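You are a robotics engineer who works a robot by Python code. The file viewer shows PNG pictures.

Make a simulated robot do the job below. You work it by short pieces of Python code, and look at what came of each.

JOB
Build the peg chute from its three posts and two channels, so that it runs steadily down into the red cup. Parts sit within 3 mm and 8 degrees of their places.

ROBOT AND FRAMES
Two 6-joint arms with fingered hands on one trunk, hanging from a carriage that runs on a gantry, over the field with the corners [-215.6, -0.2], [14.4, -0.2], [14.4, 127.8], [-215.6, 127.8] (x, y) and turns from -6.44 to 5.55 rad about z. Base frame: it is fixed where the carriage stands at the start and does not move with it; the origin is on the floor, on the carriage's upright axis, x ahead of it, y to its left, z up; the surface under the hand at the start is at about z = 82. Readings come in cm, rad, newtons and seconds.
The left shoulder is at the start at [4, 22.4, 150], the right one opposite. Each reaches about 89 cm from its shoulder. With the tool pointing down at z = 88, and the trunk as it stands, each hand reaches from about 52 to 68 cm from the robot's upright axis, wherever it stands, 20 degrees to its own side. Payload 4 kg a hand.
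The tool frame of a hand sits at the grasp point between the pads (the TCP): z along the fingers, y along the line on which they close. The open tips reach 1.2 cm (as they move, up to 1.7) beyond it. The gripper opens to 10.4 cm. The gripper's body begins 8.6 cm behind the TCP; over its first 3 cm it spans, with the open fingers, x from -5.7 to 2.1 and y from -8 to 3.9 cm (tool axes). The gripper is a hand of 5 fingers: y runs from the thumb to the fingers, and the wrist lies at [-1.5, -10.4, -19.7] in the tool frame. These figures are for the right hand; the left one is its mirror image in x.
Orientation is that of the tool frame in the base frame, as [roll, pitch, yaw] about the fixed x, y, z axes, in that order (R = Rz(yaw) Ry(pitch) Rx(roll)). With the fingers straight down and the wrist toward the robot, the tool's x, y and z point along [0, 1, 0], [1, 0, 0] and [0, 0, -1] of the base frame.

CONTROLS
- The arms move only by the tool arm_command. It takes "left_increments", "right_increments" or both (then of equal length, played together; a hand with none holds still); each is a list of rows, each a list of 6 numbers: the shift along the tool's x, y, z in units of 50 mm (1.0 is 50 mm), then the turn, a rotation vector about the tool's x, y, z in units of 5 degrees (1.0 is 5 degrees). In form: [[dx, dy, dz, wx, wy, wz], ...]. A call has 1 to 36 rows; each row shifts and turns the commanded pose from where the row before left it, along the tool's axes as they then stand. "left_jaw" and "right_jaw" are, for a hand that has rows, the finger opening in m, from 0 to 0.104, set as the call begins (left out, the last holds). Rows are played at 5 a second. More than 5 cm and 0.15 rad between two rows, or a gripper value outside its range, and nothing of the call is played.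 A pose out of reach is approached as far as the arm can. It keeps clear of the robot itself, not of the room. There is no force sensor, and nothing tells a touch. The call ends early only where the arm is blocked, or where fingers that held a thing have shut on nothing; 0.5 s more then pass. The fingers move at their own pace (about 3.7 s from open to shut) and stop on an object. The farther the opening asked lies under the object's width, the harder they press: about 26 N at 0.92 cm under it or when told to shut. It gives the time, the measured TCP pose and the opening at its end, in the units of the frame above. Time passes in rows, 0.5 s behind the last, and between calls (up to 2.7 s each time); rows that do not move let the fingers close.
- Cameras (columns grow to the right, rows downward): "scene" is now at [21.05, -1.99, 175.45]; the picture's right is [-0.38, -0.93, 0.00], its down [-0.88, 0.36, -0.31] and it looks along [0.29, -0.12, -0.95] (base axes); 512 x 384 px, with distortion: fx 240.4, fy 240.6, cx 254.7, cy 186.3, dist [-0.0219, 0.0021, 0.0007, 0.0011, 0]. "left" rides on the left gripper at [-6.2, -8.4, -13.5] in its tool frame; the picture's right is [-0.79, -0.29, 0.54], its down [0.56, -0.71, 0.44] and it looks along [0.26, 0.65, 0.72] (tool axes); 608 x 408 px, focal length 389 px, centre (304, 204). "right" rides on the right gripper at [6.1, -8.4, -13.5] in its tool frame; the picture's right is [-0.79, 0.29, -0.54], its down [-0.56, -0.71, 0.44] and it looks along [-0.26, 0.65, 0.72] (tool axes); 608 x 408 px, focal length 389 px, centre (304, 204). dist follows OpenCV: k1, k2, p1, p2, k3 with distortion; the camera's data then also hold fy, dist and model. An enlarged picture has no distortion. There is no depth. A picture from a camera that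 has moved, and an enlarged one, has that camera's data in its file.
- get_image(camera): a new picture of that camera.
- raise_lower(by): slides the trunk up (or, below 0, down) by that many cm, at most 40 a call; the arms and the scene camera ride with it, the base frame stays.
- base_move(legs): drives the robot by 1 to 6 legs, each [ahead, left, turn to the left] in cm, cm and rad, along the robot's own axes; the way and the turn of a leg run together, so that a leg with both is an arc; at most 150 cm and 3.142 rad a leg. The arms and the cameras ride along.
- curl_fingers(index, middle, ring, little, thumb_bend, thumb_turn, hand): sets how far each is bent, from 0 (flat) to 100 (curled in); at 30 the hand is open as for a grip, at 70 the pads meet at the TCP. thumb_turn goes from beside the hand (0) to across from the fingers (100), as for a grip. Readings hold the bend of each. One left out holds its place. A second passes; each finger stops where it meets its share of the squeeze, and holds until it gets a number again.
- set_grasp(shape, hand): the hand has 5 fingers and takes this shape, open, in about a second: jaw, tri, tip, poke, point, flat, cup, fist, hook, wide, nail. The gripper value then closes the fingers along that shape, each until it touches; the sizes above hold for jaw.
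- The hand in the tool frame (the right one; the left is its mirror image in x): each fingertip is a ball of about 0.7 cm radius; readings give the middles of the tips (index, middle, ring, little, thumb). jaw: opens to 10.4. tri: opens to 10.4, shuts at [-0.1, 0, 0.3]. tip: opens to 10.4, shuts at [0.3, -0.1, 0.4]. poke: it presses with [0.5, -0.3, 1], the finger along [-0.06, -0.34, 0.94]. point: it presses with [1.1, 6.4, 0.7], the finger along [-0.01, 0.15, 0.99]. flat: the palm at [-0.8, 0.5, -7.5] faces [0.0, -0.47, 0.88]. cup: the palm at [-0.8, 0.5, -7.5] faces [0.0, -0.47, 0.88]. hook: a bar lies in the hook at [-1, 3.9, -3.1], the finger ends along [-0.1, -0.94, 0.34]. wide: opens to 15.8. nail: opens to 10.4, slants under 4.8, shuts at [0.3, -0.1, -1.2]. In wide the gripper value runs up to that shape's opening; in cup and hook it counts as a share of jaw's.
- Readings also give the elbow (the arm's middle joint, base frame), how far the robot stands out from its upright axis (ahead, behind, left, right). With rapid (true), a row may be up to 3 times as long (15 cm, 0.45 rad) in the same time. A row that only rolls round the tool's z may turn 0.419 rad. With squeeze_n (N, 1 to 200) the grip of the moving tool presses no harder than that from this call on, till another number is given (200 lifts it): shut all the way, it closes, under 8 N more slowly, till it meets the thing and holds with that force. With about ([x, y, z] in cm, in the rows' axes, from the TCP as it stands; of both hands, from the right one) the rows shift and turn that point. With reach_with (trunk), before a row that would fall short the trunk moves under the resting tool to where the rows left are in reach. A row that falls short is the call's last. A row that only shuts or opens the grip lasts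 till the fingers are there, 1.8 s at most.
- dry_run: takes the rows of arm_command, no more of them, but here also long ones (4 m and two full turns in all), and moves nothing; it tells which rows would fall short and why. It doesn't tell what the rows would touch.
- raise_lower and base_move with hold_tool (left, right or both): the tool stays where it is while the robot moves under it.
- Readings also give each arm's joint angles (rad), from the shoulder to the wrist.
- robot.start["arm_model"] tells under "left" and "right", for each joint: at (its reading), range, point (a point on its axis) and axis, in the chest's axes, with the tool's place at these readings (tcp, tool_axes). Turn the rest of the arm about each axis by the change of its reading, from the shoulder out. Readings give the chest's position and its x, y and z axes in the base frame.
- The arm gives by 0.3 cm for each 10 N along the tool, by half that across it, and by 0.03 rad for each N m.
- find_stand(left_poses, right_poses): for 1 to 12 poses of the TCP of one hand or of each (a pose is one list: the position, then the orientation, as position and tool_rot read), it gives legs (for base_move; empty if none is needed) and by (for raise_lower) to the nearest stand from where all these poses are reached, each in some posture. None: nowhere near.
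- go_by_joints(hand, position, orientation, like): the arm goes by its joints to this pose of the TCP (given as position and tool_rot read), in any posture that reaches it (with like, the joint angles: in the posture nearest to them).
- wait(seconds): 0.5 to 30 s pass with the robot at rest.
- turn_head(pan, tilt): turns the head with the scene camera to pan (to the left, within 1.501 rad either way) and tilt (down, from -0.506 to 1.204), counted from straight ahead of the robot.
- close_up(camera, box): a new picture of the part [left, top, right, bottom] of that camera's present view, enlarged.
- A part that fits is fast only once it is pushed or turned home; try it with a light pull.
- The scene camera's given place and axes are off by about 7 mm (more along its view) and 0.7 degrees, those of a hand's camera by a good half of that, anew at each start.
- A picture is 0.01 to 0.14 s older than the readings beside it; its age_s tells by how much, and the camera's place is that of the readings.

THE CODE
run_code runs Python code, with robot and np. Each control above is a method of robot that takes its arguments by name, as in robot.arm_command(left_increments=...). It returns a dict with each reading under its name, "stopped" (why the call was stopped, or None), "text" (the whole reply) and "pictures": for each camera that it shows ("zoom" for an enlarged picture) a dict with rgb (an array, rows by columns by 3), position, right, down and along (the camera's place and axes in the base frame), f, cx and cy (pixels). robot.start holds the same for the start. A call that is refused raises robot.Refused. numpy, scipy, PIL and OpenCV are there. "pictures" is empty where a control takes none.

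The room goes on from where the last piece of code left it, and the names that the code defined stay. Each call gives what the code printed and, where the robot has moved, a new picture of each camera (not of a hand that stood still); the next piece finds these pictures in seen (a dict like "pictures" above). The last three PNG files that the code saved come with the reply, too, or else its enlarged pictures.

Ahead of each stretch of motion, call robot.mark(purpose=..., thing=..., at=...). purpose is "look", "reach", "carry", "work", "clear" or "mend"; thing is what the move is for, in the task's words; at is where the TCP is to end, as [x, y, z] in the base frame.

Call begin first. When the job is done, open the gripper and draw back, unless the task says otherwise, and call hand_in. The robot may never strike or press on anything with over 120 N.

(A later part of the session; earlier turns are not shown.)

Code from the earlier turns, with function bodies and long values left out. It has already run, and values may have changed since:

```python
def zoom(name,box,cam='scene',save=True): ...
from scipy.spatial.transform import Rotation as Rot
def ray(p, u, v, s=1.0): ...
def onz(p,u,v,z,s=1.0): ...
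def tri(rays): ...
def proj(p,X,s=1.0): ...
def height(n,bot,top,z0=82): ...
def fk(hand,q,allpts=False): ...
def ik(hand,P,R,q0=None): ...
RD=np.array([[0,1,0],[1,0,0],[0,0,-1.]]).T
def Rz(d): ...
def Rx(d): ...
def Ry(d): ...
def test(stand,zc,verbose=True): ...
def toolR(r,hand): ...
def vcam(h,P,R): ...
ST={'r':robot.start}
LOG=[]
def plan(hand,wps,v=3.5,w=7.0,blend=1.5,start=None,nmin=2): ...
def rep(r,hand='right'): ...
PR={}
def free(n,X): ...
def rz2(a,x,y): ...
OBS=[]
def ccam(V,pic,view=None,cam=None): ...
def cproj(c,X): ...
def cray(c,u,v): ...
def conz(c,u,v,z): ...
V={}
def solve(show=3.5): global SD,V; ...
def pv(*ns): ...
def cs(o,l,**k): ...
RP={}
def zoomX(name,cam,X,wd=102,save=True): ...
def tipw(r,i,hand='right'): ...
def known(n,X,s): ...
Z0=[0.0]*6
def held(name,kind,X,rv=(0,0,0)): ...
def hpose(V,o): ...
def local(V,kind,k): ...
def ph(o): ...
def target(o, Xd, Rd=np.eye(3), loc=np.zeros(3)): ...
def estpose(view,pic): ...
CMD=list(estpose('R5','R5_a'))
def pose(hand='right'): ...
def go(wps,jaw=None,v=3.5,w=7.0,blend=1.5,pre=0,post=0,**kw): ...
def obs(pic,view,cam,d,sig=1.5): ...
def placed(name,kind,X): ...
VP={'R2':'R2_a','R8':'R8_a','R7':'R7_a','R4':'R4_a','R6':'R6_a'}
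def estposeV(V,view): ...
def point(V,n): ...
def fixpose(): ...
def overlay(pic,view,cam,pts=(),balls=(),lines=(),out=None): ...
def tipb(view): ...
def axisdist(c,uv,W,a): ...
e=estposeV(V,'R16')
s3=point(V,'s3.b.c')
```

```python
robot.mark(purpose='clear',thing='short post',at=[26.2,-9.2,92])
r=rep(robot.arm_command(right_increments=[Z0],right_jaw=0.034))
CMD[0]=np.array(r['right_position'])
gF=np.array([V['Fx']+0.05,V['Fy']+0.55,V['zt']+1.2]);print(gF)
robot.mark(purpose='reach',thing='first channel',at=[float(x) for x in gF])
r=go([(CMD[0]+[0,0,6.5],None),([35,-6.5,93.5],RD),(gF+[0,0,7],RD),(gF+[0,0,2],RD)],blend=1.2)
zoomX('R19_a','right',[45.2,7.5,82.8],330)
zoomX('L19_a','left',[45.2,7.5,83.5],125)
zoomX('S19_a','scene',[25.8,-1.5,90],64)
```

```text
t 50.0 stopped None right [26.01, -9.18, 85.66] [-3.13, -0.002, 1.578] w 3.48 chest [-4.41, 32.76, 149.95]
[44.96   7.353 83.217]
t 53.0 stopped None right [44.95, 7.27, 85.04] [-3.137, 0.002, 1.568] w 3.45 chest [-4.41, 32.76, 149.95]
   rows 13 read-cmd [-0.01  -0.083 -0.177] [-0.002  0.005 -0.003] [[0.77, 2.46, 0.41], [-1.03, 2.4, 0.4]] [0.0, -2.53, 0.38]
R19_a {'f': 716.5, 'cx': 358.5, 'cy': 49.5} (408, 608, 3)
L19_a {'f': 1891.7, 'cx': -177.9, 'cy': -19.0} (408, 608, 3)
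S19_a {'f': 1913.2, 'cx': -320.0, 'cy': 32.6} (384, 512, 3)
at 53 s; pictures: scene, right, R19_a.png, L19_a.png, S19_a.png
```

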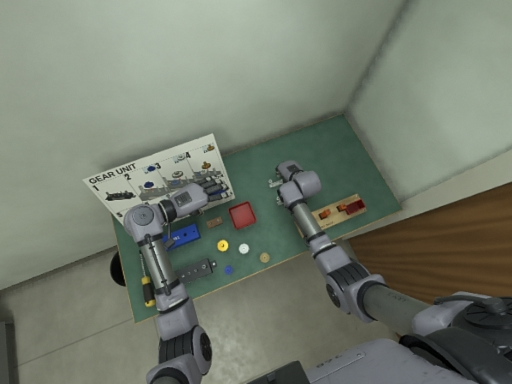

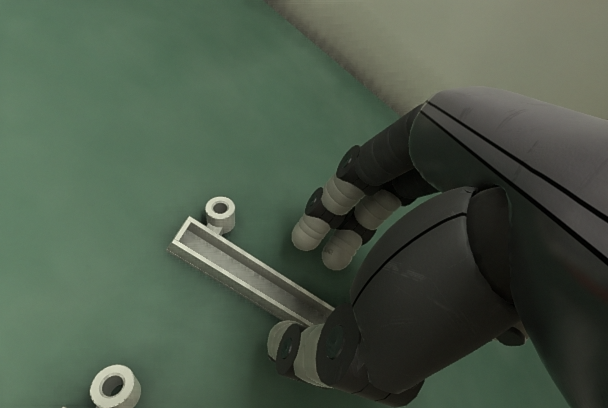

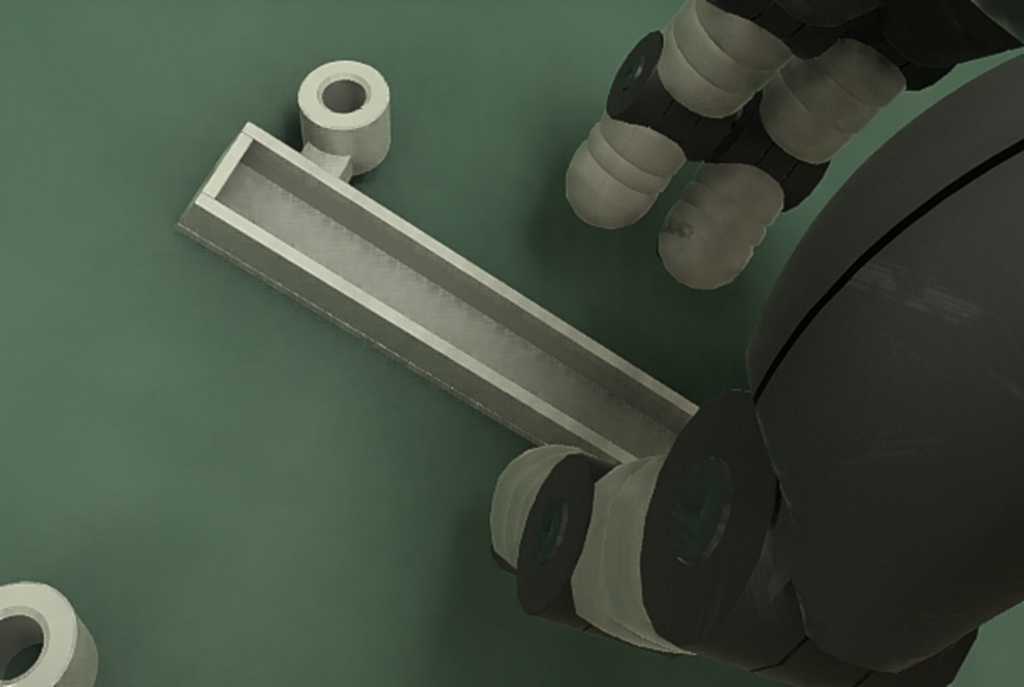

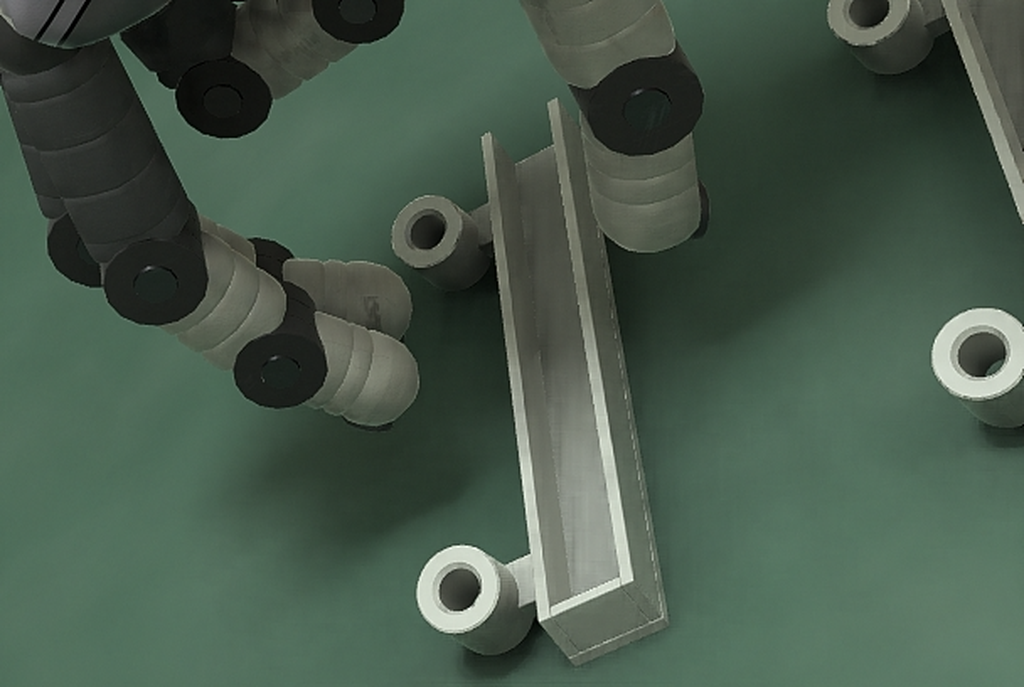

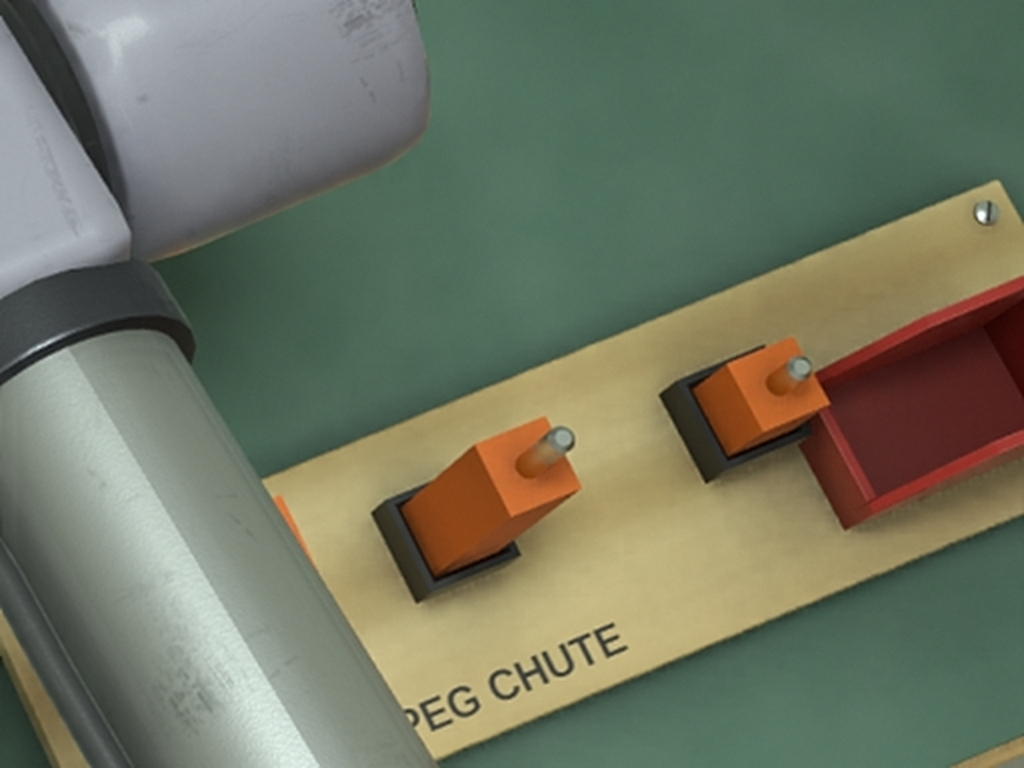

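```python
VP['R19']='R19_a'
obs('R19_a','R19','right',{**cs('F','t',FL=(249,121),NL=(195,202)),**cs('F','b',NL=(175,228)),'F.e1':(344,95)})
obs('R19_a','R19','right',{'tip.R19.0':(612,182),'tip.R19.1':(705,244)},4)
obs('L19_a','L1','left',{**cs('F','t',FL=(539,622),NL=(634,581),NR=(557,98),FR=(481,136)),**cs('F','b',FL=(575,666),NL=(669,624)),'F.e1':(458,589),'F.e2':(427,231),'N.e1':(981,354)})
obs('L19_a','L1','left',{'tip.R19.0':(371,380),'tip.R19.1':(365,307),'tip.R19.4':(646,195)},4)
placed('PA','A',list(point(V,'s3.b.c')))
for n in('PA','PB','PC'):
    for i in (0,1):PR[f'{n}_a{i}']=(0,0.15)
obs('S19_a','S1','scene',{**cs('PA','t',FL=(727,365),FR=(794,336),NR=(830,404),NL=(763,432)),'PA.pin':(801,367),**cs('PC','t',FL=(475,446),FR=(546,416),NR=(581,487),NL=(511,517)),'PC.pin':(563,438),'scFR':(986,212)},2)
fixpose();solve();pv('Fx','Fy','Fa','zt','H','W','ez','ex','e1','e2');ph('PA');e=estposeV(V,'R19');print(e[0],CMD[0],Rot.from_matrix(e[1]@CMD[1].T).as_rotvec())
TH=np.arctan(0.5);AX=np.array([0,np.sin(TH),np.cos(TH)]);EL=1.2;ER=0.68
def circ(c,r,n=36):
    t=np.linspace(0,2*np.pi,n+1);u=np.array([1,0,0.]);v=np.cross(AX,u);return c+r*(np.outer(np.cos(t),u)+np.outer(np.sin(t),v))
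def chan_lines(p,R):
    Ls=[[local(V,'ch',[l,k]) for k in('FL','FR','NR','NL','FL')] for l in 'tb']
    for e_ in('e1','e2'):
        c=local(V,'ch',[e_]);Ls+=[circ(c,ER),circ(c-EL*AX,ER),circ(c-0.08*AX,0.33)]
    return [p+np.array(L)@R.T for L in Ls]
zoomX('R19_e','right',point(V,'F.e1')+[-0.6,0,-0.5],110)
overlay('R19_e','R19','right',lines=chan_lines(np.array([V['Fx'],V['Fy'],V['zt']]),Rz(V['Fa'])))
zoomX('L19_w','left',[33,6,99],260)
```

```text
rms 0.7481072782177383
Fx=44.949±0.036, Fy=6.782±0.041, Fa=-0.016±0.097, zt=82.030±0.044, H=0.923±0.013, W=1.476±0.009, ez=1.319±0.015, ex=1.747±0.009, e1=5.283±0.014, e2=-3.651±0.014
PA pos [25.759 -9.184 82.974] rot [-0.008  0.002  0.103] ± [0.149 0.148 1.107]
[44.882  7.318 85.064] [44.96   7.353 85.217] [-0.001  0.006 -0.003]
R19_e {'f': 2150.1, 'cx': 871.7, 'cy': 108.9} (408, 608, 3)
L19_w {'f': 909.5, 'cx': 15.2, 'cy': 477.0} (408, 608, 3)
at 53 s; pictures: R19_e.png, R19_e_o.png, L19_w.png
```

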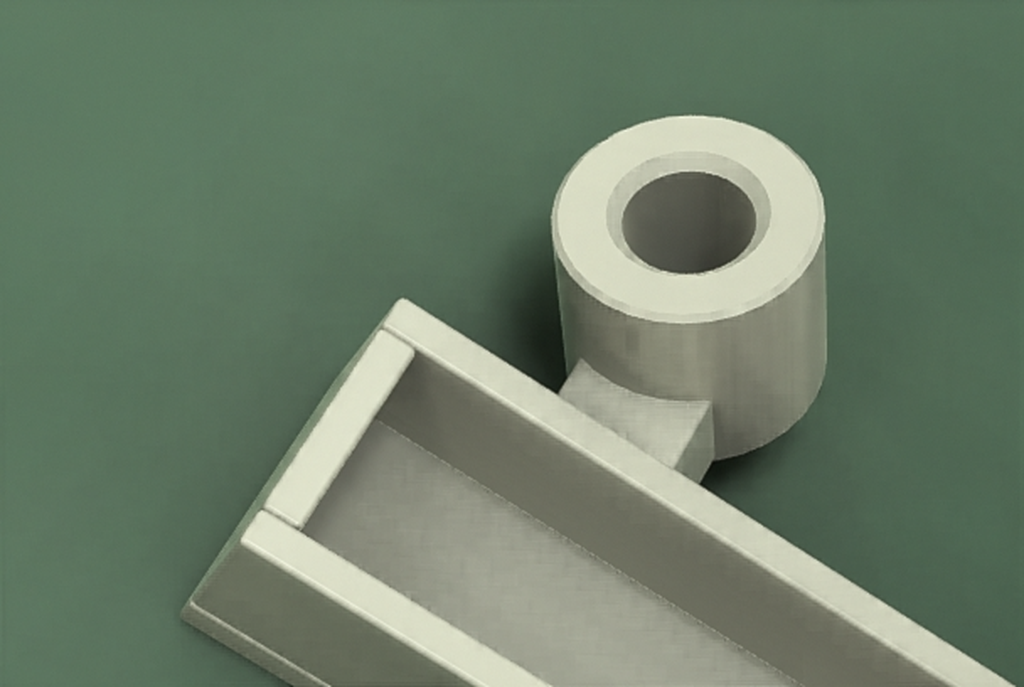

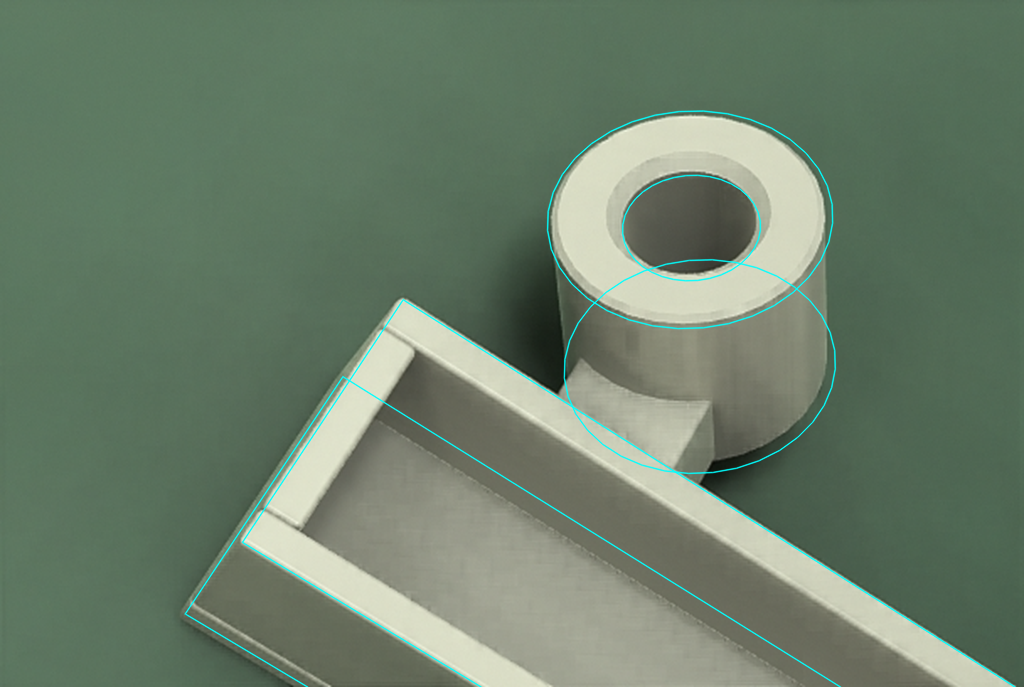

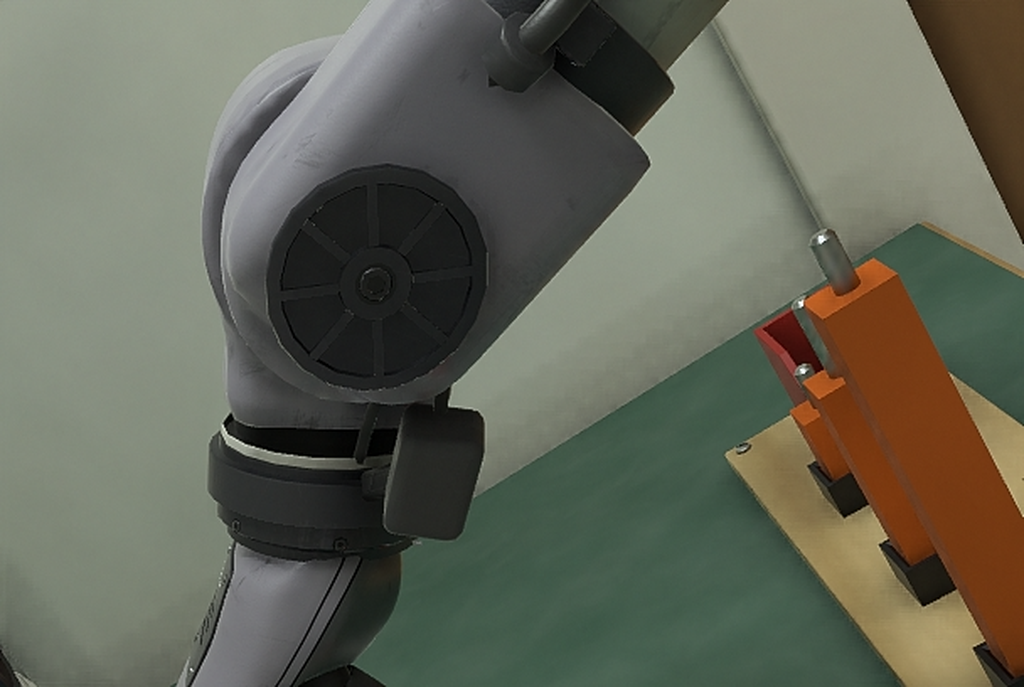

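```python
ER=0.655
CMD[:]=list(e)
gF=np.array([V['Fx']+0.08,V['Fy']+0.55,V['zt']+1.17]);print(gF)
r=go([(gF,RD)],jaw=2.6,v=0.8)
zoomX('L20_a','left',[45.2,7.5,83.5],125)
r=rep(robot.arm_command(right_increments=[Z0],right_jaw=0.0,squeeze_n=10))
print(r['right_fingertips'],r['right_bend'])
zoomX('R21_a','right',[45.2,7.5,82.8],330)
zoomX('L21_a','left',[45.2,7.5,83.5],125)
```

```text
[45.029  7.332 83.2  ]
t 54.4 stopped None right [45.16, 7.4, 83.32] [-3.139, 0.002, 1.568] w 2.65 chest [-4.41, 32.77, 149.95]
   rows 5 read-cmd [0.131 0.068 0.12 ] [-0.002  0.003 -0.003] [[0.69, 2.05, 0.37], [-0.96, 1.98, 0.5]] [-0.04, -2.13, 0.32]
L20_a {'f': 1891.7, 'cx': -178.4, 'cy': -18.0} (408, 608, 3)
t 55.9 stopped None right [45.14, 7.42, 83.35] [-3.139, 0.002, 1.568] w 1.0 chest [-4.41, 32.77, 149.95]
[[0.71, 1.27, 0.42], [-0.96, 1.21, 0.41], [-2.59, -0.72, -6.08], [-4.23, -0.87, -6.59], [-0.02, -1.31, 0.28]] [66.0, 66.0, 98.0, 99.0, 65.0, 100.0]
R21_a {'f': 716.7, 'cx': 325.9, 'cy': 55.7} (408, 608, 3)
L21_a {'f': 1891.7, 'cx': -177.9, 'cy': -18.5} (408, 608, 3)
at 56 s; pictures: scene, right, L20_a.png, R21_a.png, L21_a.png
```

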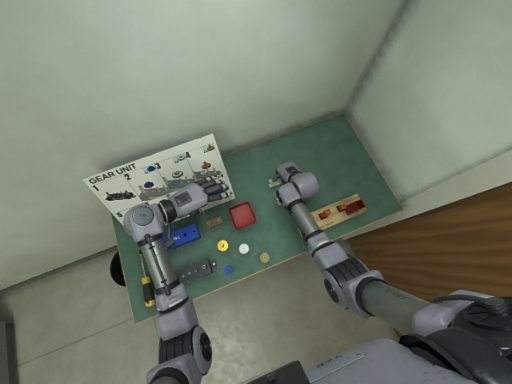

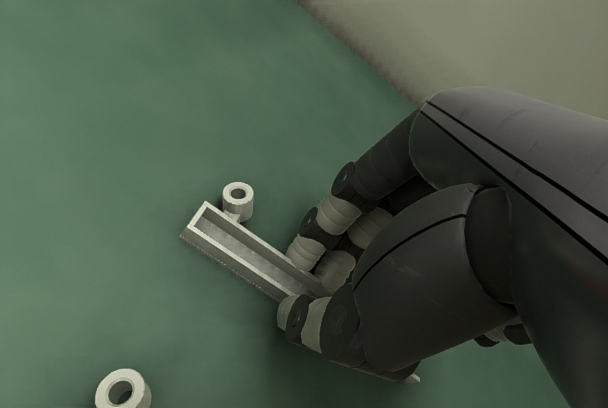

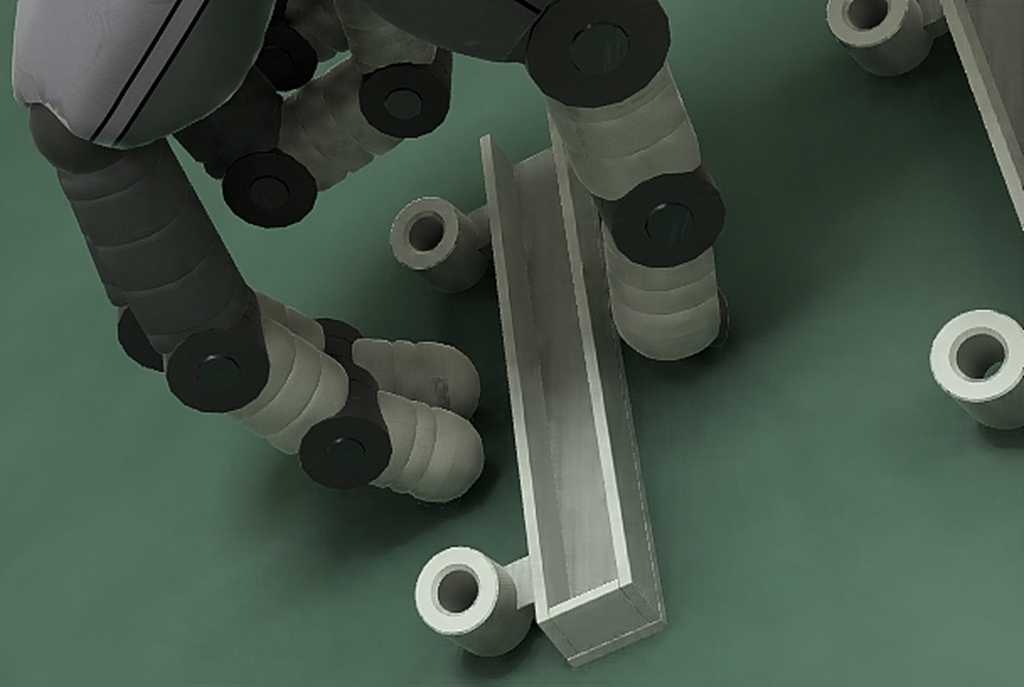

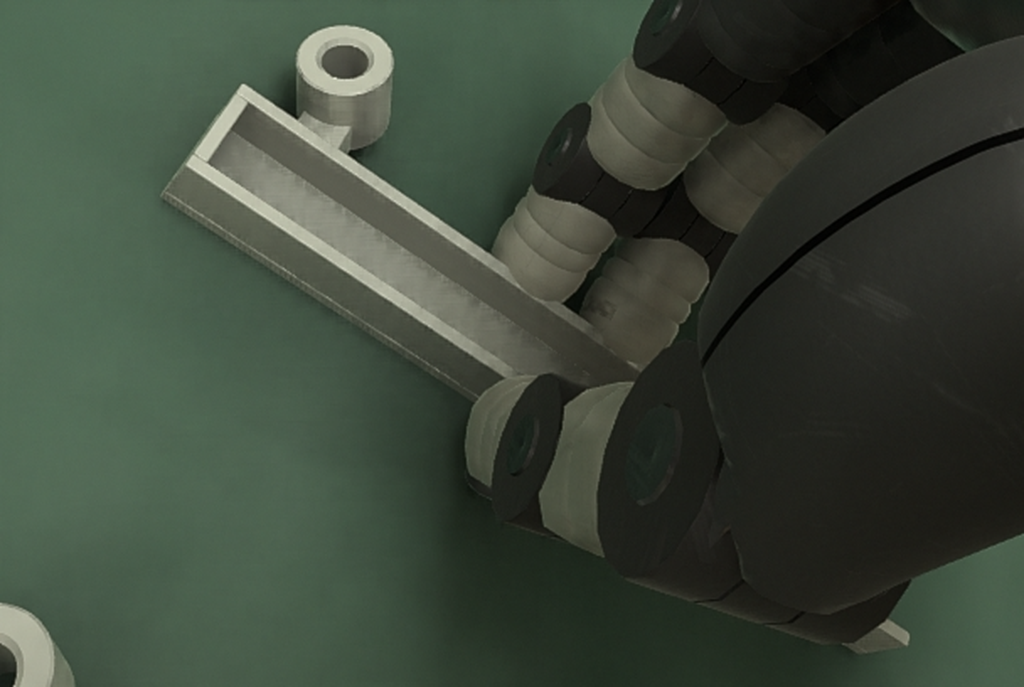

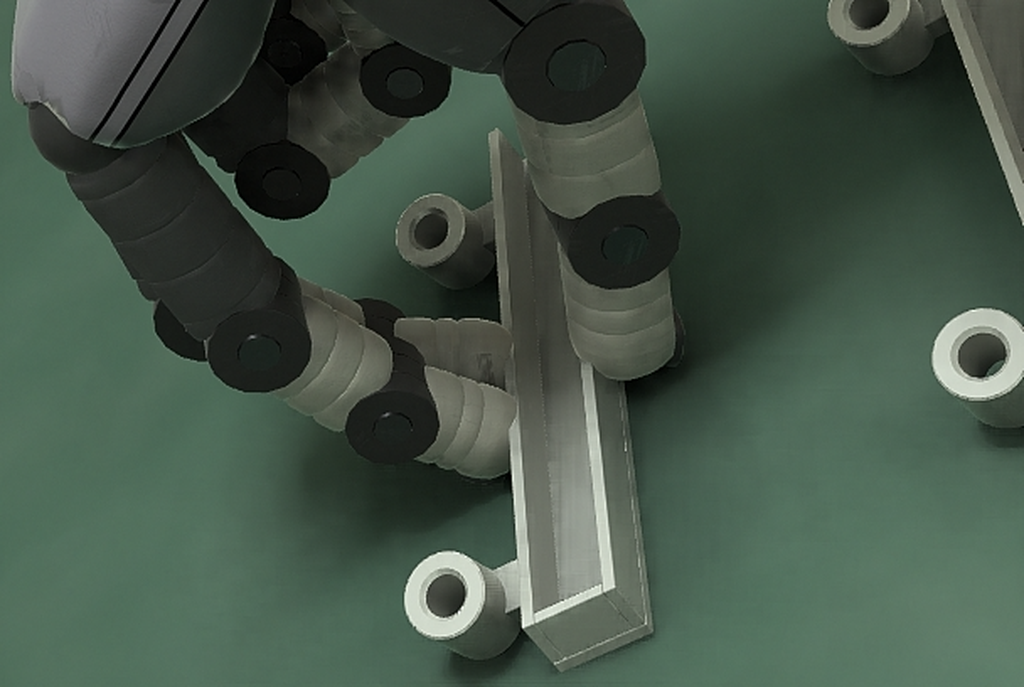

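```python
robot.mark(purpose='carry',thing='first channel, to the middle and short posts',at=[24.1,-5.3,89.8])
r=go([(CMD[0]+[0,0,2.5],None)],v=0.8)
zoomX('R22_a','right',[45.2,7.2,85.3],330)
zoomX('L22_a','left',[45.2,7.5,85.8],125)
zoom('R22_e',[350,335,452,403],'right')
```

```text
t 57.5 stopped None right [45.13, 7.33, 85.74] [-3.139, 0.003, 1.568] w 0.95 chest [-4.42, 32.76, 149.95]
   rows 6 read-cmd [ 0.101 -0.002  0.04 ] [-0.003  0.003 -0.003] [[0.71, 1.27, 0.42], [-1.0, 1.04, 0.4]] [-0.02, -1.31, 0.28]
R22_a {'f': 716.7, 'cx': 315.6, 'cy': 55.9} (408, 608, 3)
L22_a {'f': 1891.7, 'cx': -128.8, 'cy': 43.8} (408, 608, 3)
R22_e {'f': 2318.8, 'cx': -274.2, 'cy': -779.5} (408, 608, 3)
at 58 s; pictures: scene, right, R22_a.png, L22_a.png, R22_e.png
```

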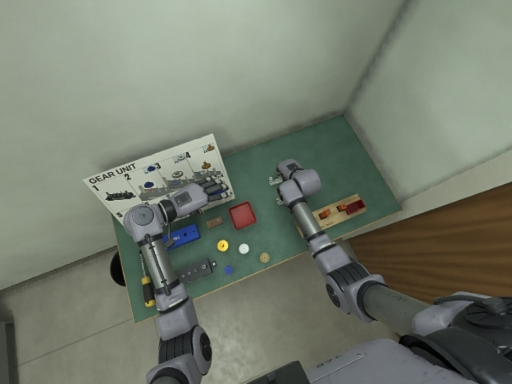

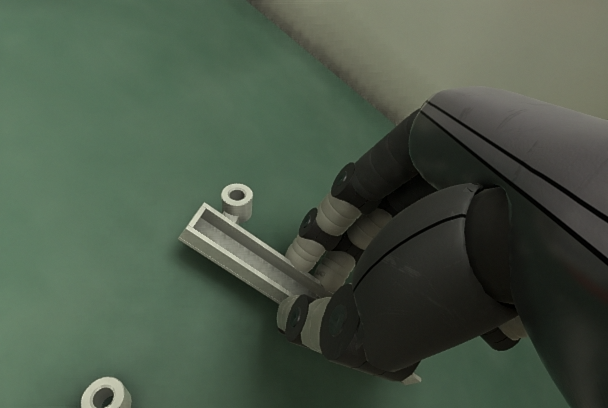

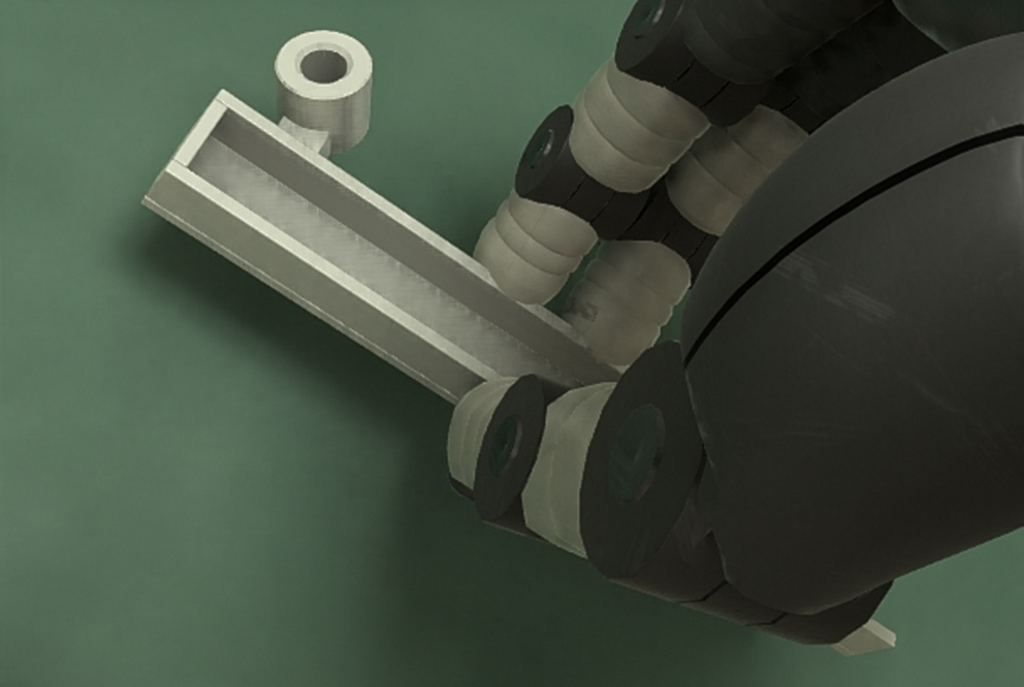

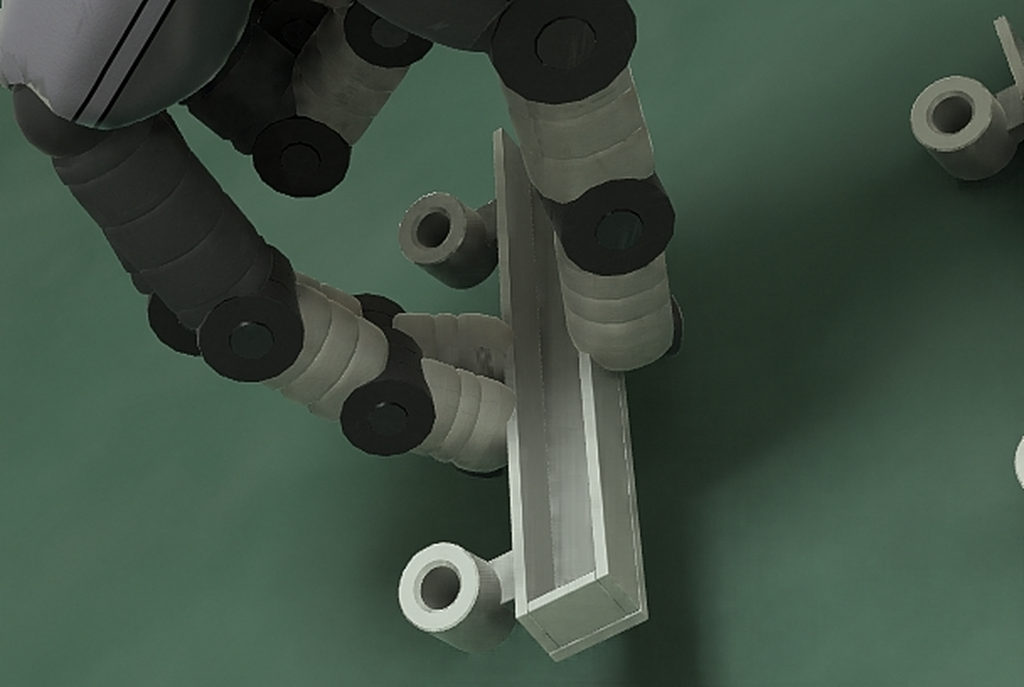

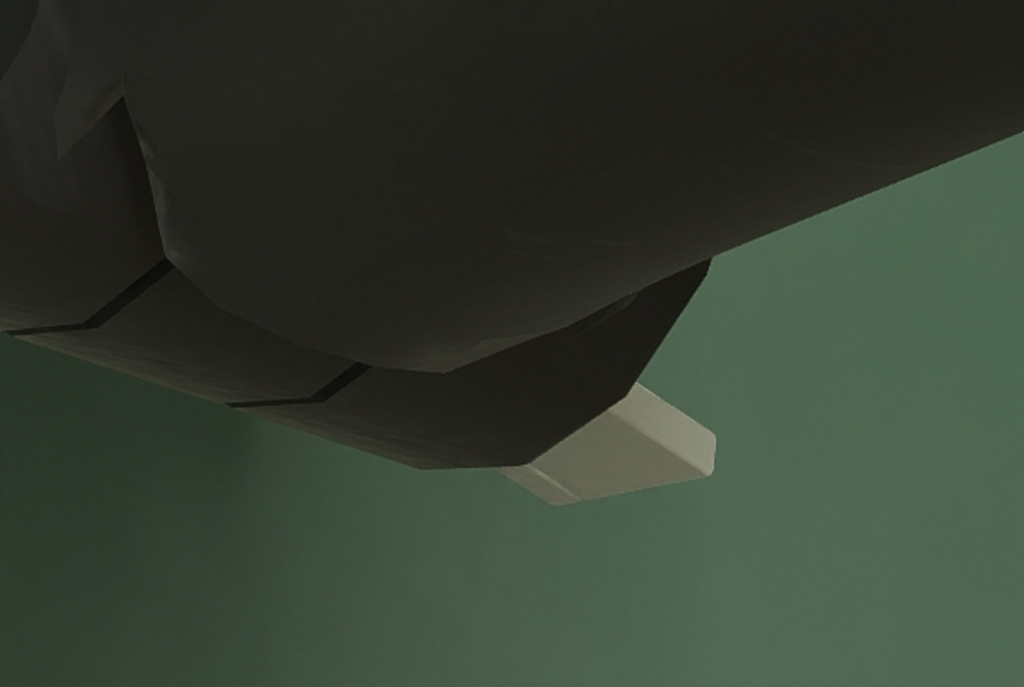

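```python
VP['R22']='R22_a'
held('h22','ch',[45,6.8,84.5])
obs('R22_a','R22','right',{**cs('h22','t',FL=(222,88),NL=(166,167)),**cs('h22','b',NL=(141,203)),'h22.e1':(323,64)})
obs('R22_e','R22','right',{**cs('h22','t',NR=(713,477)),**cs('h22','b',NR=(555,507))},3)
obs('L22_a','L1','left',{**cs('h22','t',FL=(517,617),NL=(609,574),FR=(493,131)),**cs('h22','b',FL=(555,662),NL=(649,618)),'h22.e1':(439,587),'h22.e2':(432,228)})
obs('L22_a','L1','left',{'tip.R22.4':(621,315)},4)
fixpose();solve();ph('h22');e=estposeV(V,'R22');print(e[0],CMD[0],Rot.from_matrix(e[1]@CMD[1].T).as_rotvec())
CMD[:]=list(e)
RCH=Rx(np.degrees(TH))
pinC=point(V,'PC.pin');pinA=point(V,'PA.pin');pinB=point(V,'PB.pin');print(pinA,pinC,pinB)
e1b=lambda:local(V,'ch',['e1'])-EL*AX
e2b=lambda:local(V,'ch',['e2'])-EL*AX
T=target('h22',pinC+[0,0,1.0],RCH,e1b());print(T[0],Rot.from_matrix(T[1]).as_euler('xyz'))
wps=[(CMD[0]+[-0.5,-0.5,5],None),(T[0]+[8,1,1.8],T[1]),(T[0]+[0,0,2.2],T[1]),T]
rows,tr=plan('right',wps,v=2.5,w=4,blend=1.0);print(tr)
print(robot.dry_run(right_increments=rows)['text'])
```

```text
rms 0.7486264956586806
h22 pos [44.952  6.665 84.508] rot [-0.72   2.587 -1.855] ± [0.152 0.502 0.136]
[45.142  7.365 85.759] [45.029  7.332 85.7  ] [-0.003  0.002 -0.001]
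[25.763 -9.182 88.289] [25.819 -1.232 93.388] [25.796  6.75  97.508]
[24.181 -5.313 93.477] [ 3.083 -0.472  1.606]
[[45.065  7.288 86.529]
 [44.91   7.133 88.068]
 [44.534  6.774 90.206]
 [43.235  5.603 91.26 ]
 [41.565  4.104 91.874]
 [39.888  2.6   92.482]
 [38.212  1.096 93.09 ]
 [36.535 -0.408 93.698]
 [34.858 -1.912 94.306]
 [33.171 -3.396 94.906]
 [31.223 -4.381 95.304]
 [28.937 -4.719 95.439]
 [26.627 -5.007 95.552]
 [24.646 -5.255 95.317]
 [24.215 -5.309 94.218]
 [24.181 -5.313 93.477]]
every row is in reach
right fingertips at the last pose, as now bent (base frame): [[25.3, -4.5, 93.4], [25.3, -6.0, 92.7], [23.4, -10.7, 98.0], [23.3, -12.4, 97.7], [22.9, -5.2, 93.1]]
at 58 s; pictures: scene
```

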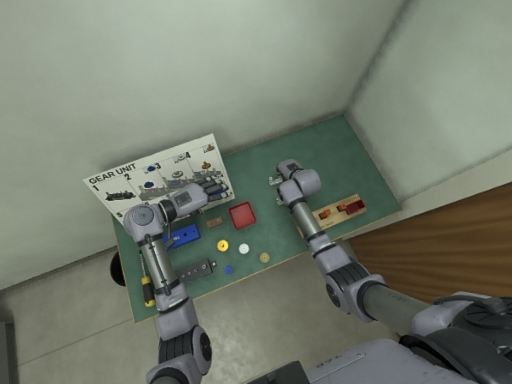

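```python
r=go(wps,v=2.5,w=4,blend=1.0)
zoom('R23_a',[130,165,490,406.6],'right');RP['R23_a']=ST['r']
zoomX('L23_a','left',[25,-4,93],130)
zoomX('S23_a','scene',[25,-5.5,91],50)
```

```text
t 61.2 stopped None right [24.24, -5.29, 93.46] [3.076, -0.474, 1.613] w 0.94 chest [-4.42, 32.75, 149.95]
   rows 16 read-cmd [ 0.059  0.023 -0.017] [ 0.002 -0.006  0.004] [[0.71, 1.27, 0.42], [-1.0, 1.04, 0.4]] [-0.02, -1.31, 0.28]
R23_a {'f': 656.9, 'cx': 293.9, 'cy': 65.9} (408, 608, 3)
L23_a {'f': 1819.3, 'cx': -624.8, 'cy': 847.1} (408, 608, 3)
S23_a {'f': 2445.4, 'cx': -598.6, 'cy': 16.3} (384, 512, 3)
at 61 s; pictures: scene, right, R23_a.png, L23_a.png, S23_a.png
```

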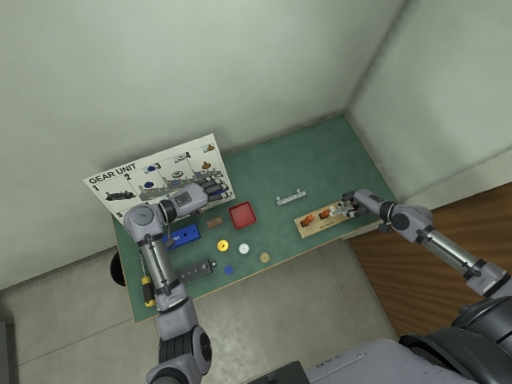

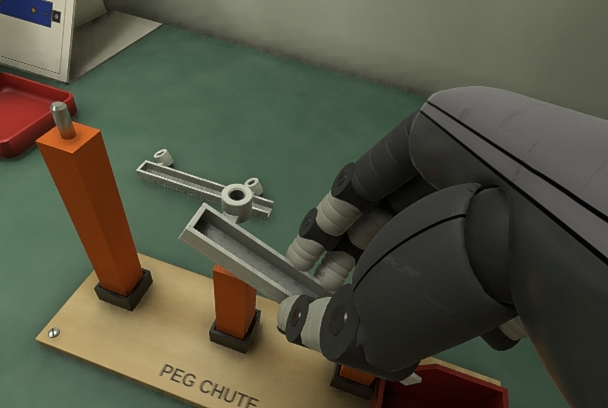

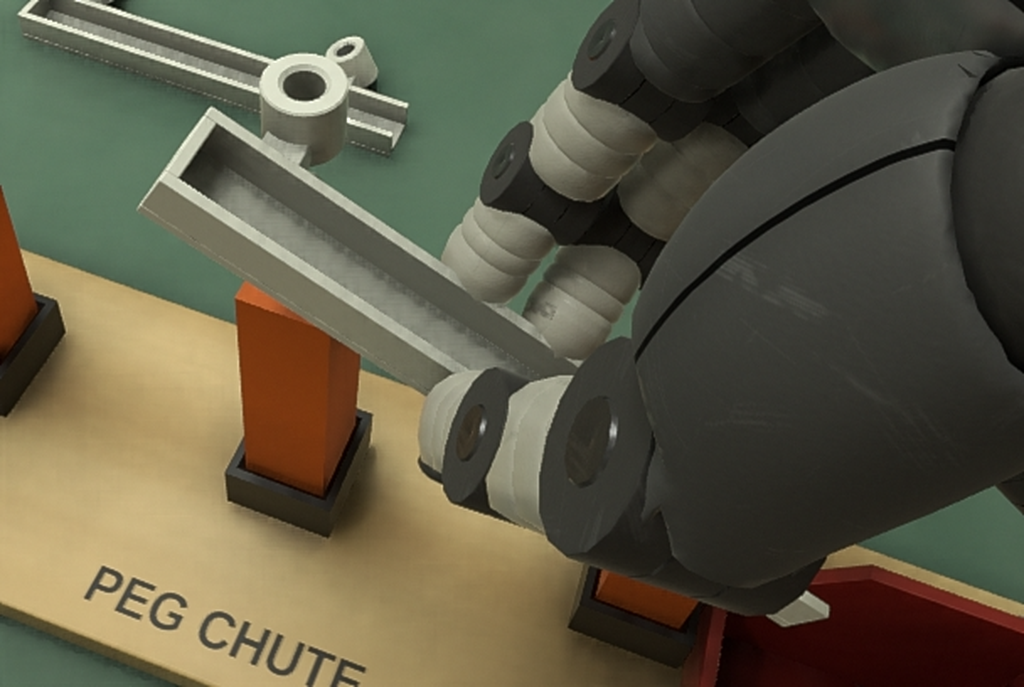

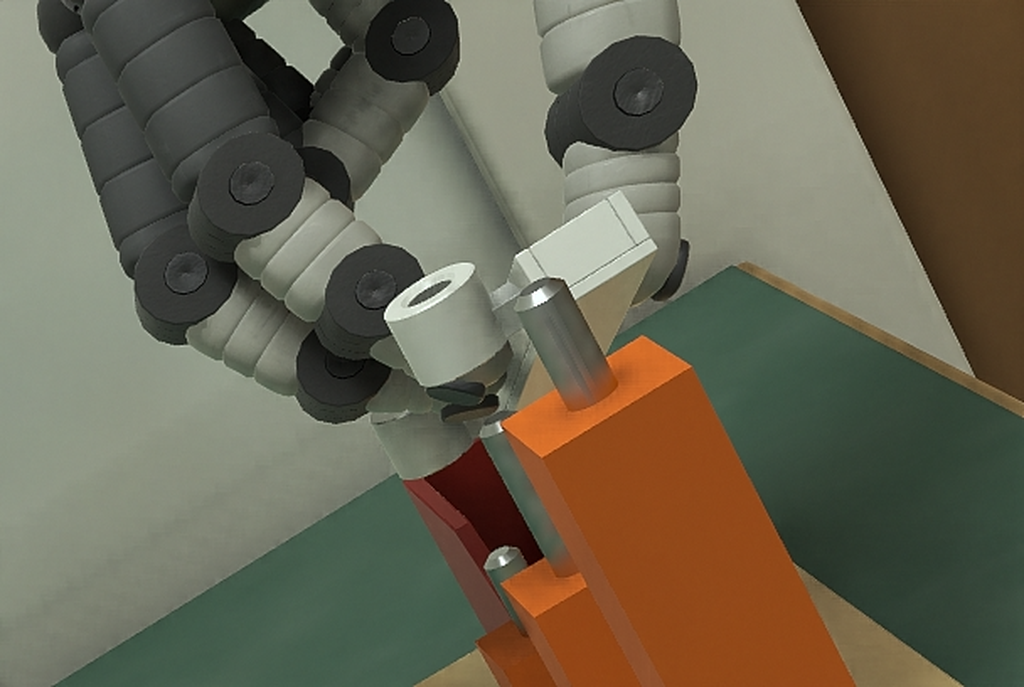

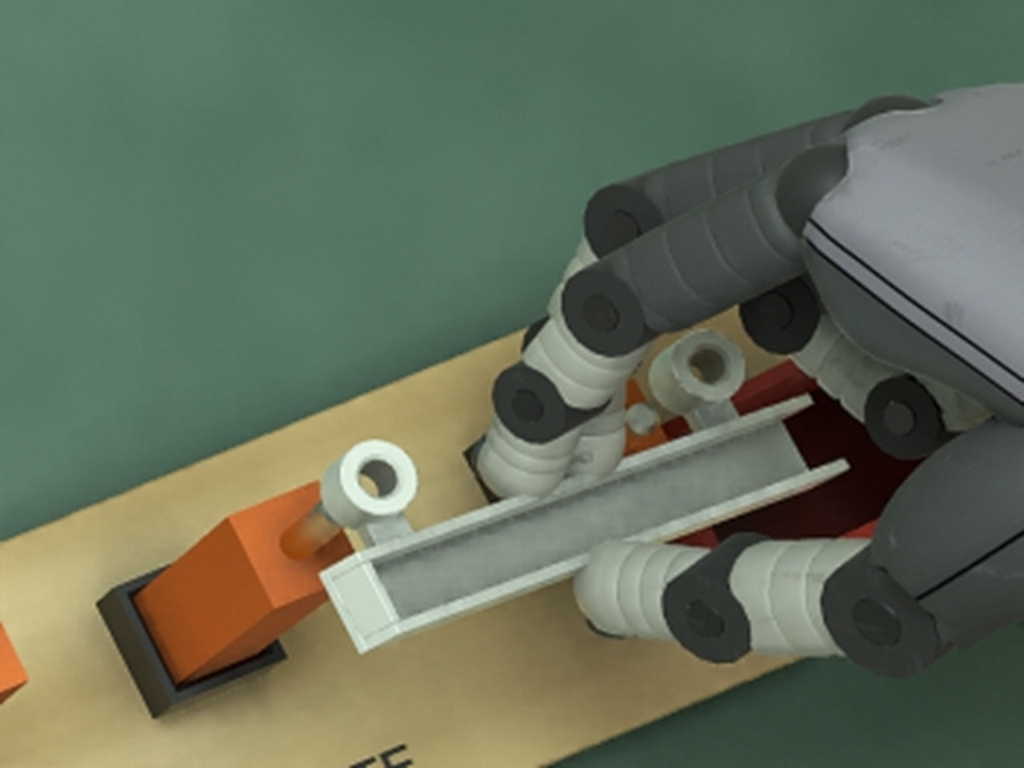

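```python
VP['R23']='R23_a'
held('h23','ch',[24,-5.3,92.2],(26.6,0,0))
obs('R23_a','R23','right',{**cs('h23','t',FL=(211,106),NL=(160,177),NR=(828,618)),**cs('h23','b',NL=(137,210),NR=(782,627)),'h23.e1':(304,83),**cs('PC','t',NL=(236,296)),**cs('s2','t',NL=(225,472),FR=(373,412)),**cs('s2','b',NL=(226,501),NR=(328,537)),**cs('s3','b',NL=(568,627)),'N.e2':(345,48),**cs('N','t',FR=(409,103))})
obs('L23_a','L1','left',{**cs('h23','t',NL=(620,190),FL=(512,257)),**cs('h23','b',NL=(658,247)),'h23.e1':(430,291),**cs('PB','t',FL=(543,459),NL=(693,367),NR=(645,335),FR=(502,424)),**cs('PC','t',FL=(534,617),FR=(501,584)),'PA.pin':(502,551),**cs('PA','t',FR=(476,642))})
obs('S23_a','S1','scene',{'h23.e1':(378,479),'h23.e2':(709,366),**cs('h23','b',FL=(319,574),NL=(360,655)),**cs('h23','t',FR=(808,393),NR=(851,467)),'PA.pin':(643,417),**cs('PC','t',FL=(228,519),NL=(275,609)),**cs('s2','b',FL=(96,604),NL=(155,719))},2.5)
fixpose();solve();e=estposeV(V,'R23');print(e[0],CMD[0],Rot.from_matrix(e[1]@CMD[1].T).as_rotvec())
def chk(o,p1='PC.pin',p2='PA.pin'):
    p,R=hpose(V,o);print('rot err deg',np.degrees(Rot.from_matrix(R@RCH.T).as_rotvec()),'e1b-pin',p+R@e1b()-point(V,p1),'e2b-pin',p+R@e2b()-point(V,p2))
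ph('h23');chk('h23')
overlay('L23_a','L1','left',lines=chan_lines(*hpose(V,'h23')));overlay('S23_a','S1','scene',lines=chan_lines(*hpose(V,'h23')))
```

```text
rms 0.7409172285558455
[24.16  -5.29  93.352] [24.181 -5.313 93.477] [ 0.002 -0.004  0.005]
h23 pos [24.111 -5.345 92.057] rot [26.772  0.101  0.315] ± [0.178 0.459 0.166]
rot err deg [0.207 0.026 0.327] e1b-pin [0.007 0.027 1.035] e2b-pin [ 0.118 -0.025  2.082]
at 61 s; pictures: L23_a_o.png, S23_a_o.png
```

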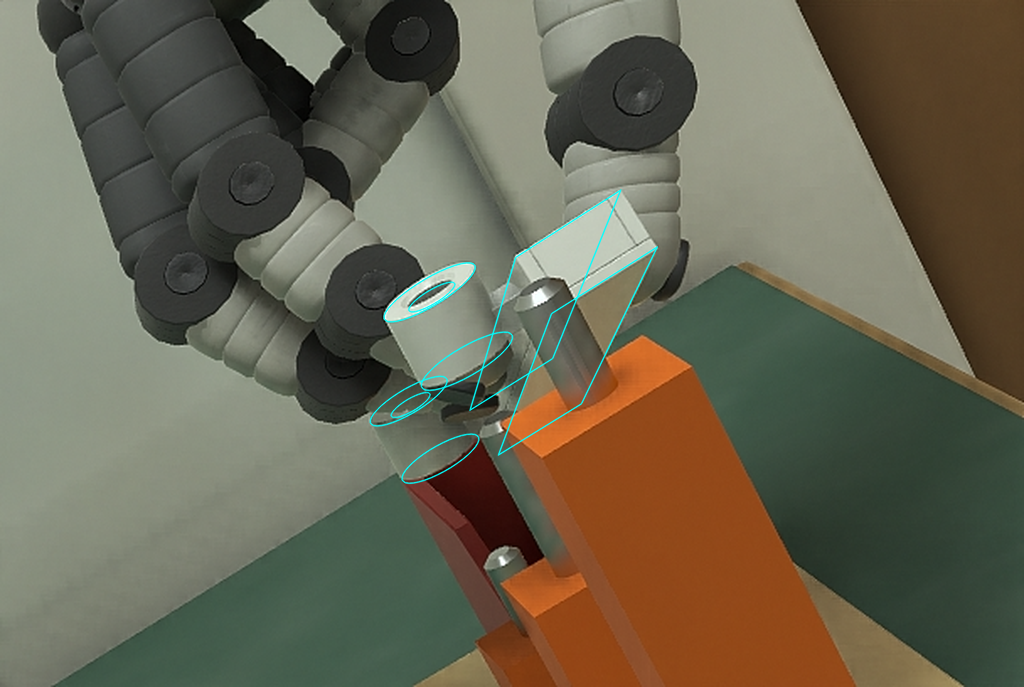

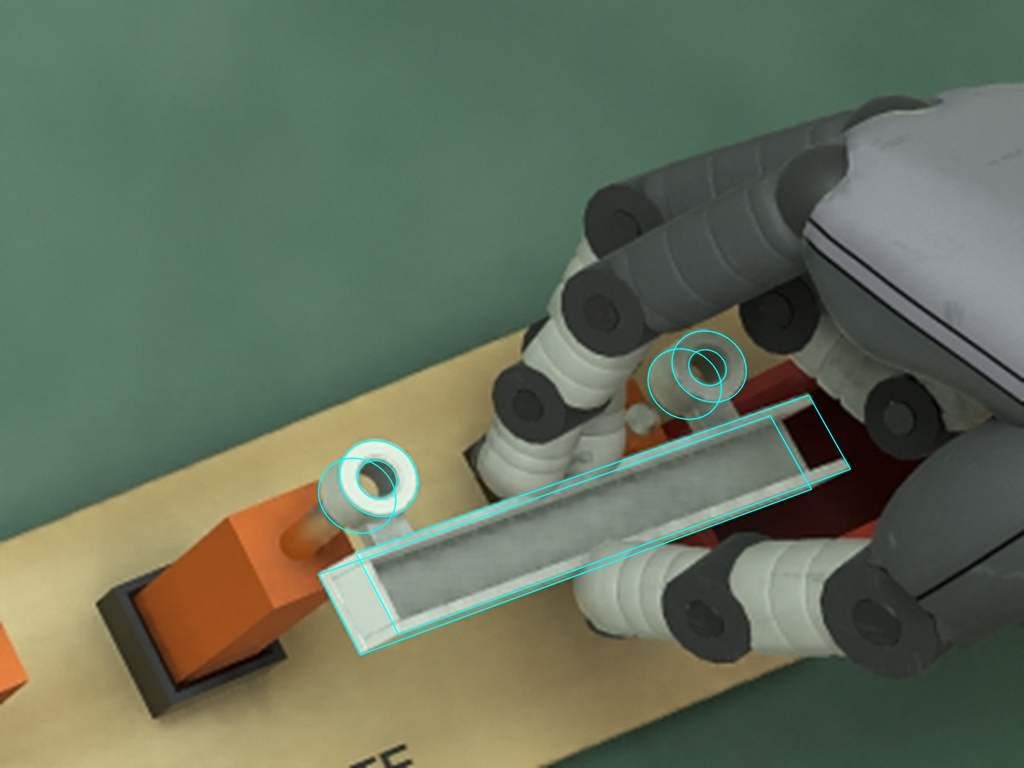

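```python
EL=1.17
CMD[:]=list(e)
r=go([target('h23',point(V,'PC.pin')+[0,0,0.15],Rz(-0.3)@RCH,e1b())],v=0.5,w=2)
BOX={}
def zoomB(name,cam,key,X=None,wd=None):
    if key not in BOX:
        p=robot.get_image(camera=cam)['pictures'][cam]
        uv=proj(p,np.array(X,float)).mean(0);H,W=p['rgb'].shape[:2];h=wd*H/W
        l=float(np.clip(uv[0]-wd/2,0,W-wd));t=float(np.clip(uv[1]-h/2,0,H-h));BOX[key]=[l,t,l+wd,t+h]
    RP[name]=ST['r'];return zoom(name,BOX[key],cam)
BOX['R']=[130,165,490,406.6]
def look3(n,k=''):
    zoomB(f'R{n}_a','right','R');zoomB(f'L{n}_a','left','L'+k,*(([25,-4,91.5],130) if k=='' else ([25,4,95.5],150)));zoomB(f'S{n}_a','scene','S'+k,*(([25,-5.5,90.5],50) if k=='' else ([25,2.5,95.5],52)));VP[f'R{n}']=f'R{n}_a'
look3(24)
```

```text
t 62.3 stopped None right [24.14, -5.25, 92.62] [3.081, -0.466, 1.593] w 1.01 chest [-4.44, 32.69, 150.0]
   rows 4 read-cmd [0.031 0.052 0.17 ] [-0.004  0.003 -0.008] [[0.58, 1.19, 0.34], [-1.0, 1.04, 0.4]] [0.05, -1.4, 0.29]
R24_a {'f': 656.9, 'cx': 293.9, 'cy': 65.9} (408, 608, 3)
L24_a {'f': 1818.0, 'cx': -643.3, 'cy': 803.8} (408, 608, 3)
S24_a {'f': 2445.4, 'cx': -594.3, 'cy': 13.3} (384, 512, 3)
at 62 s; pictures: scene, right, R24_a.png, L24_a.png, S24_a.png
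```

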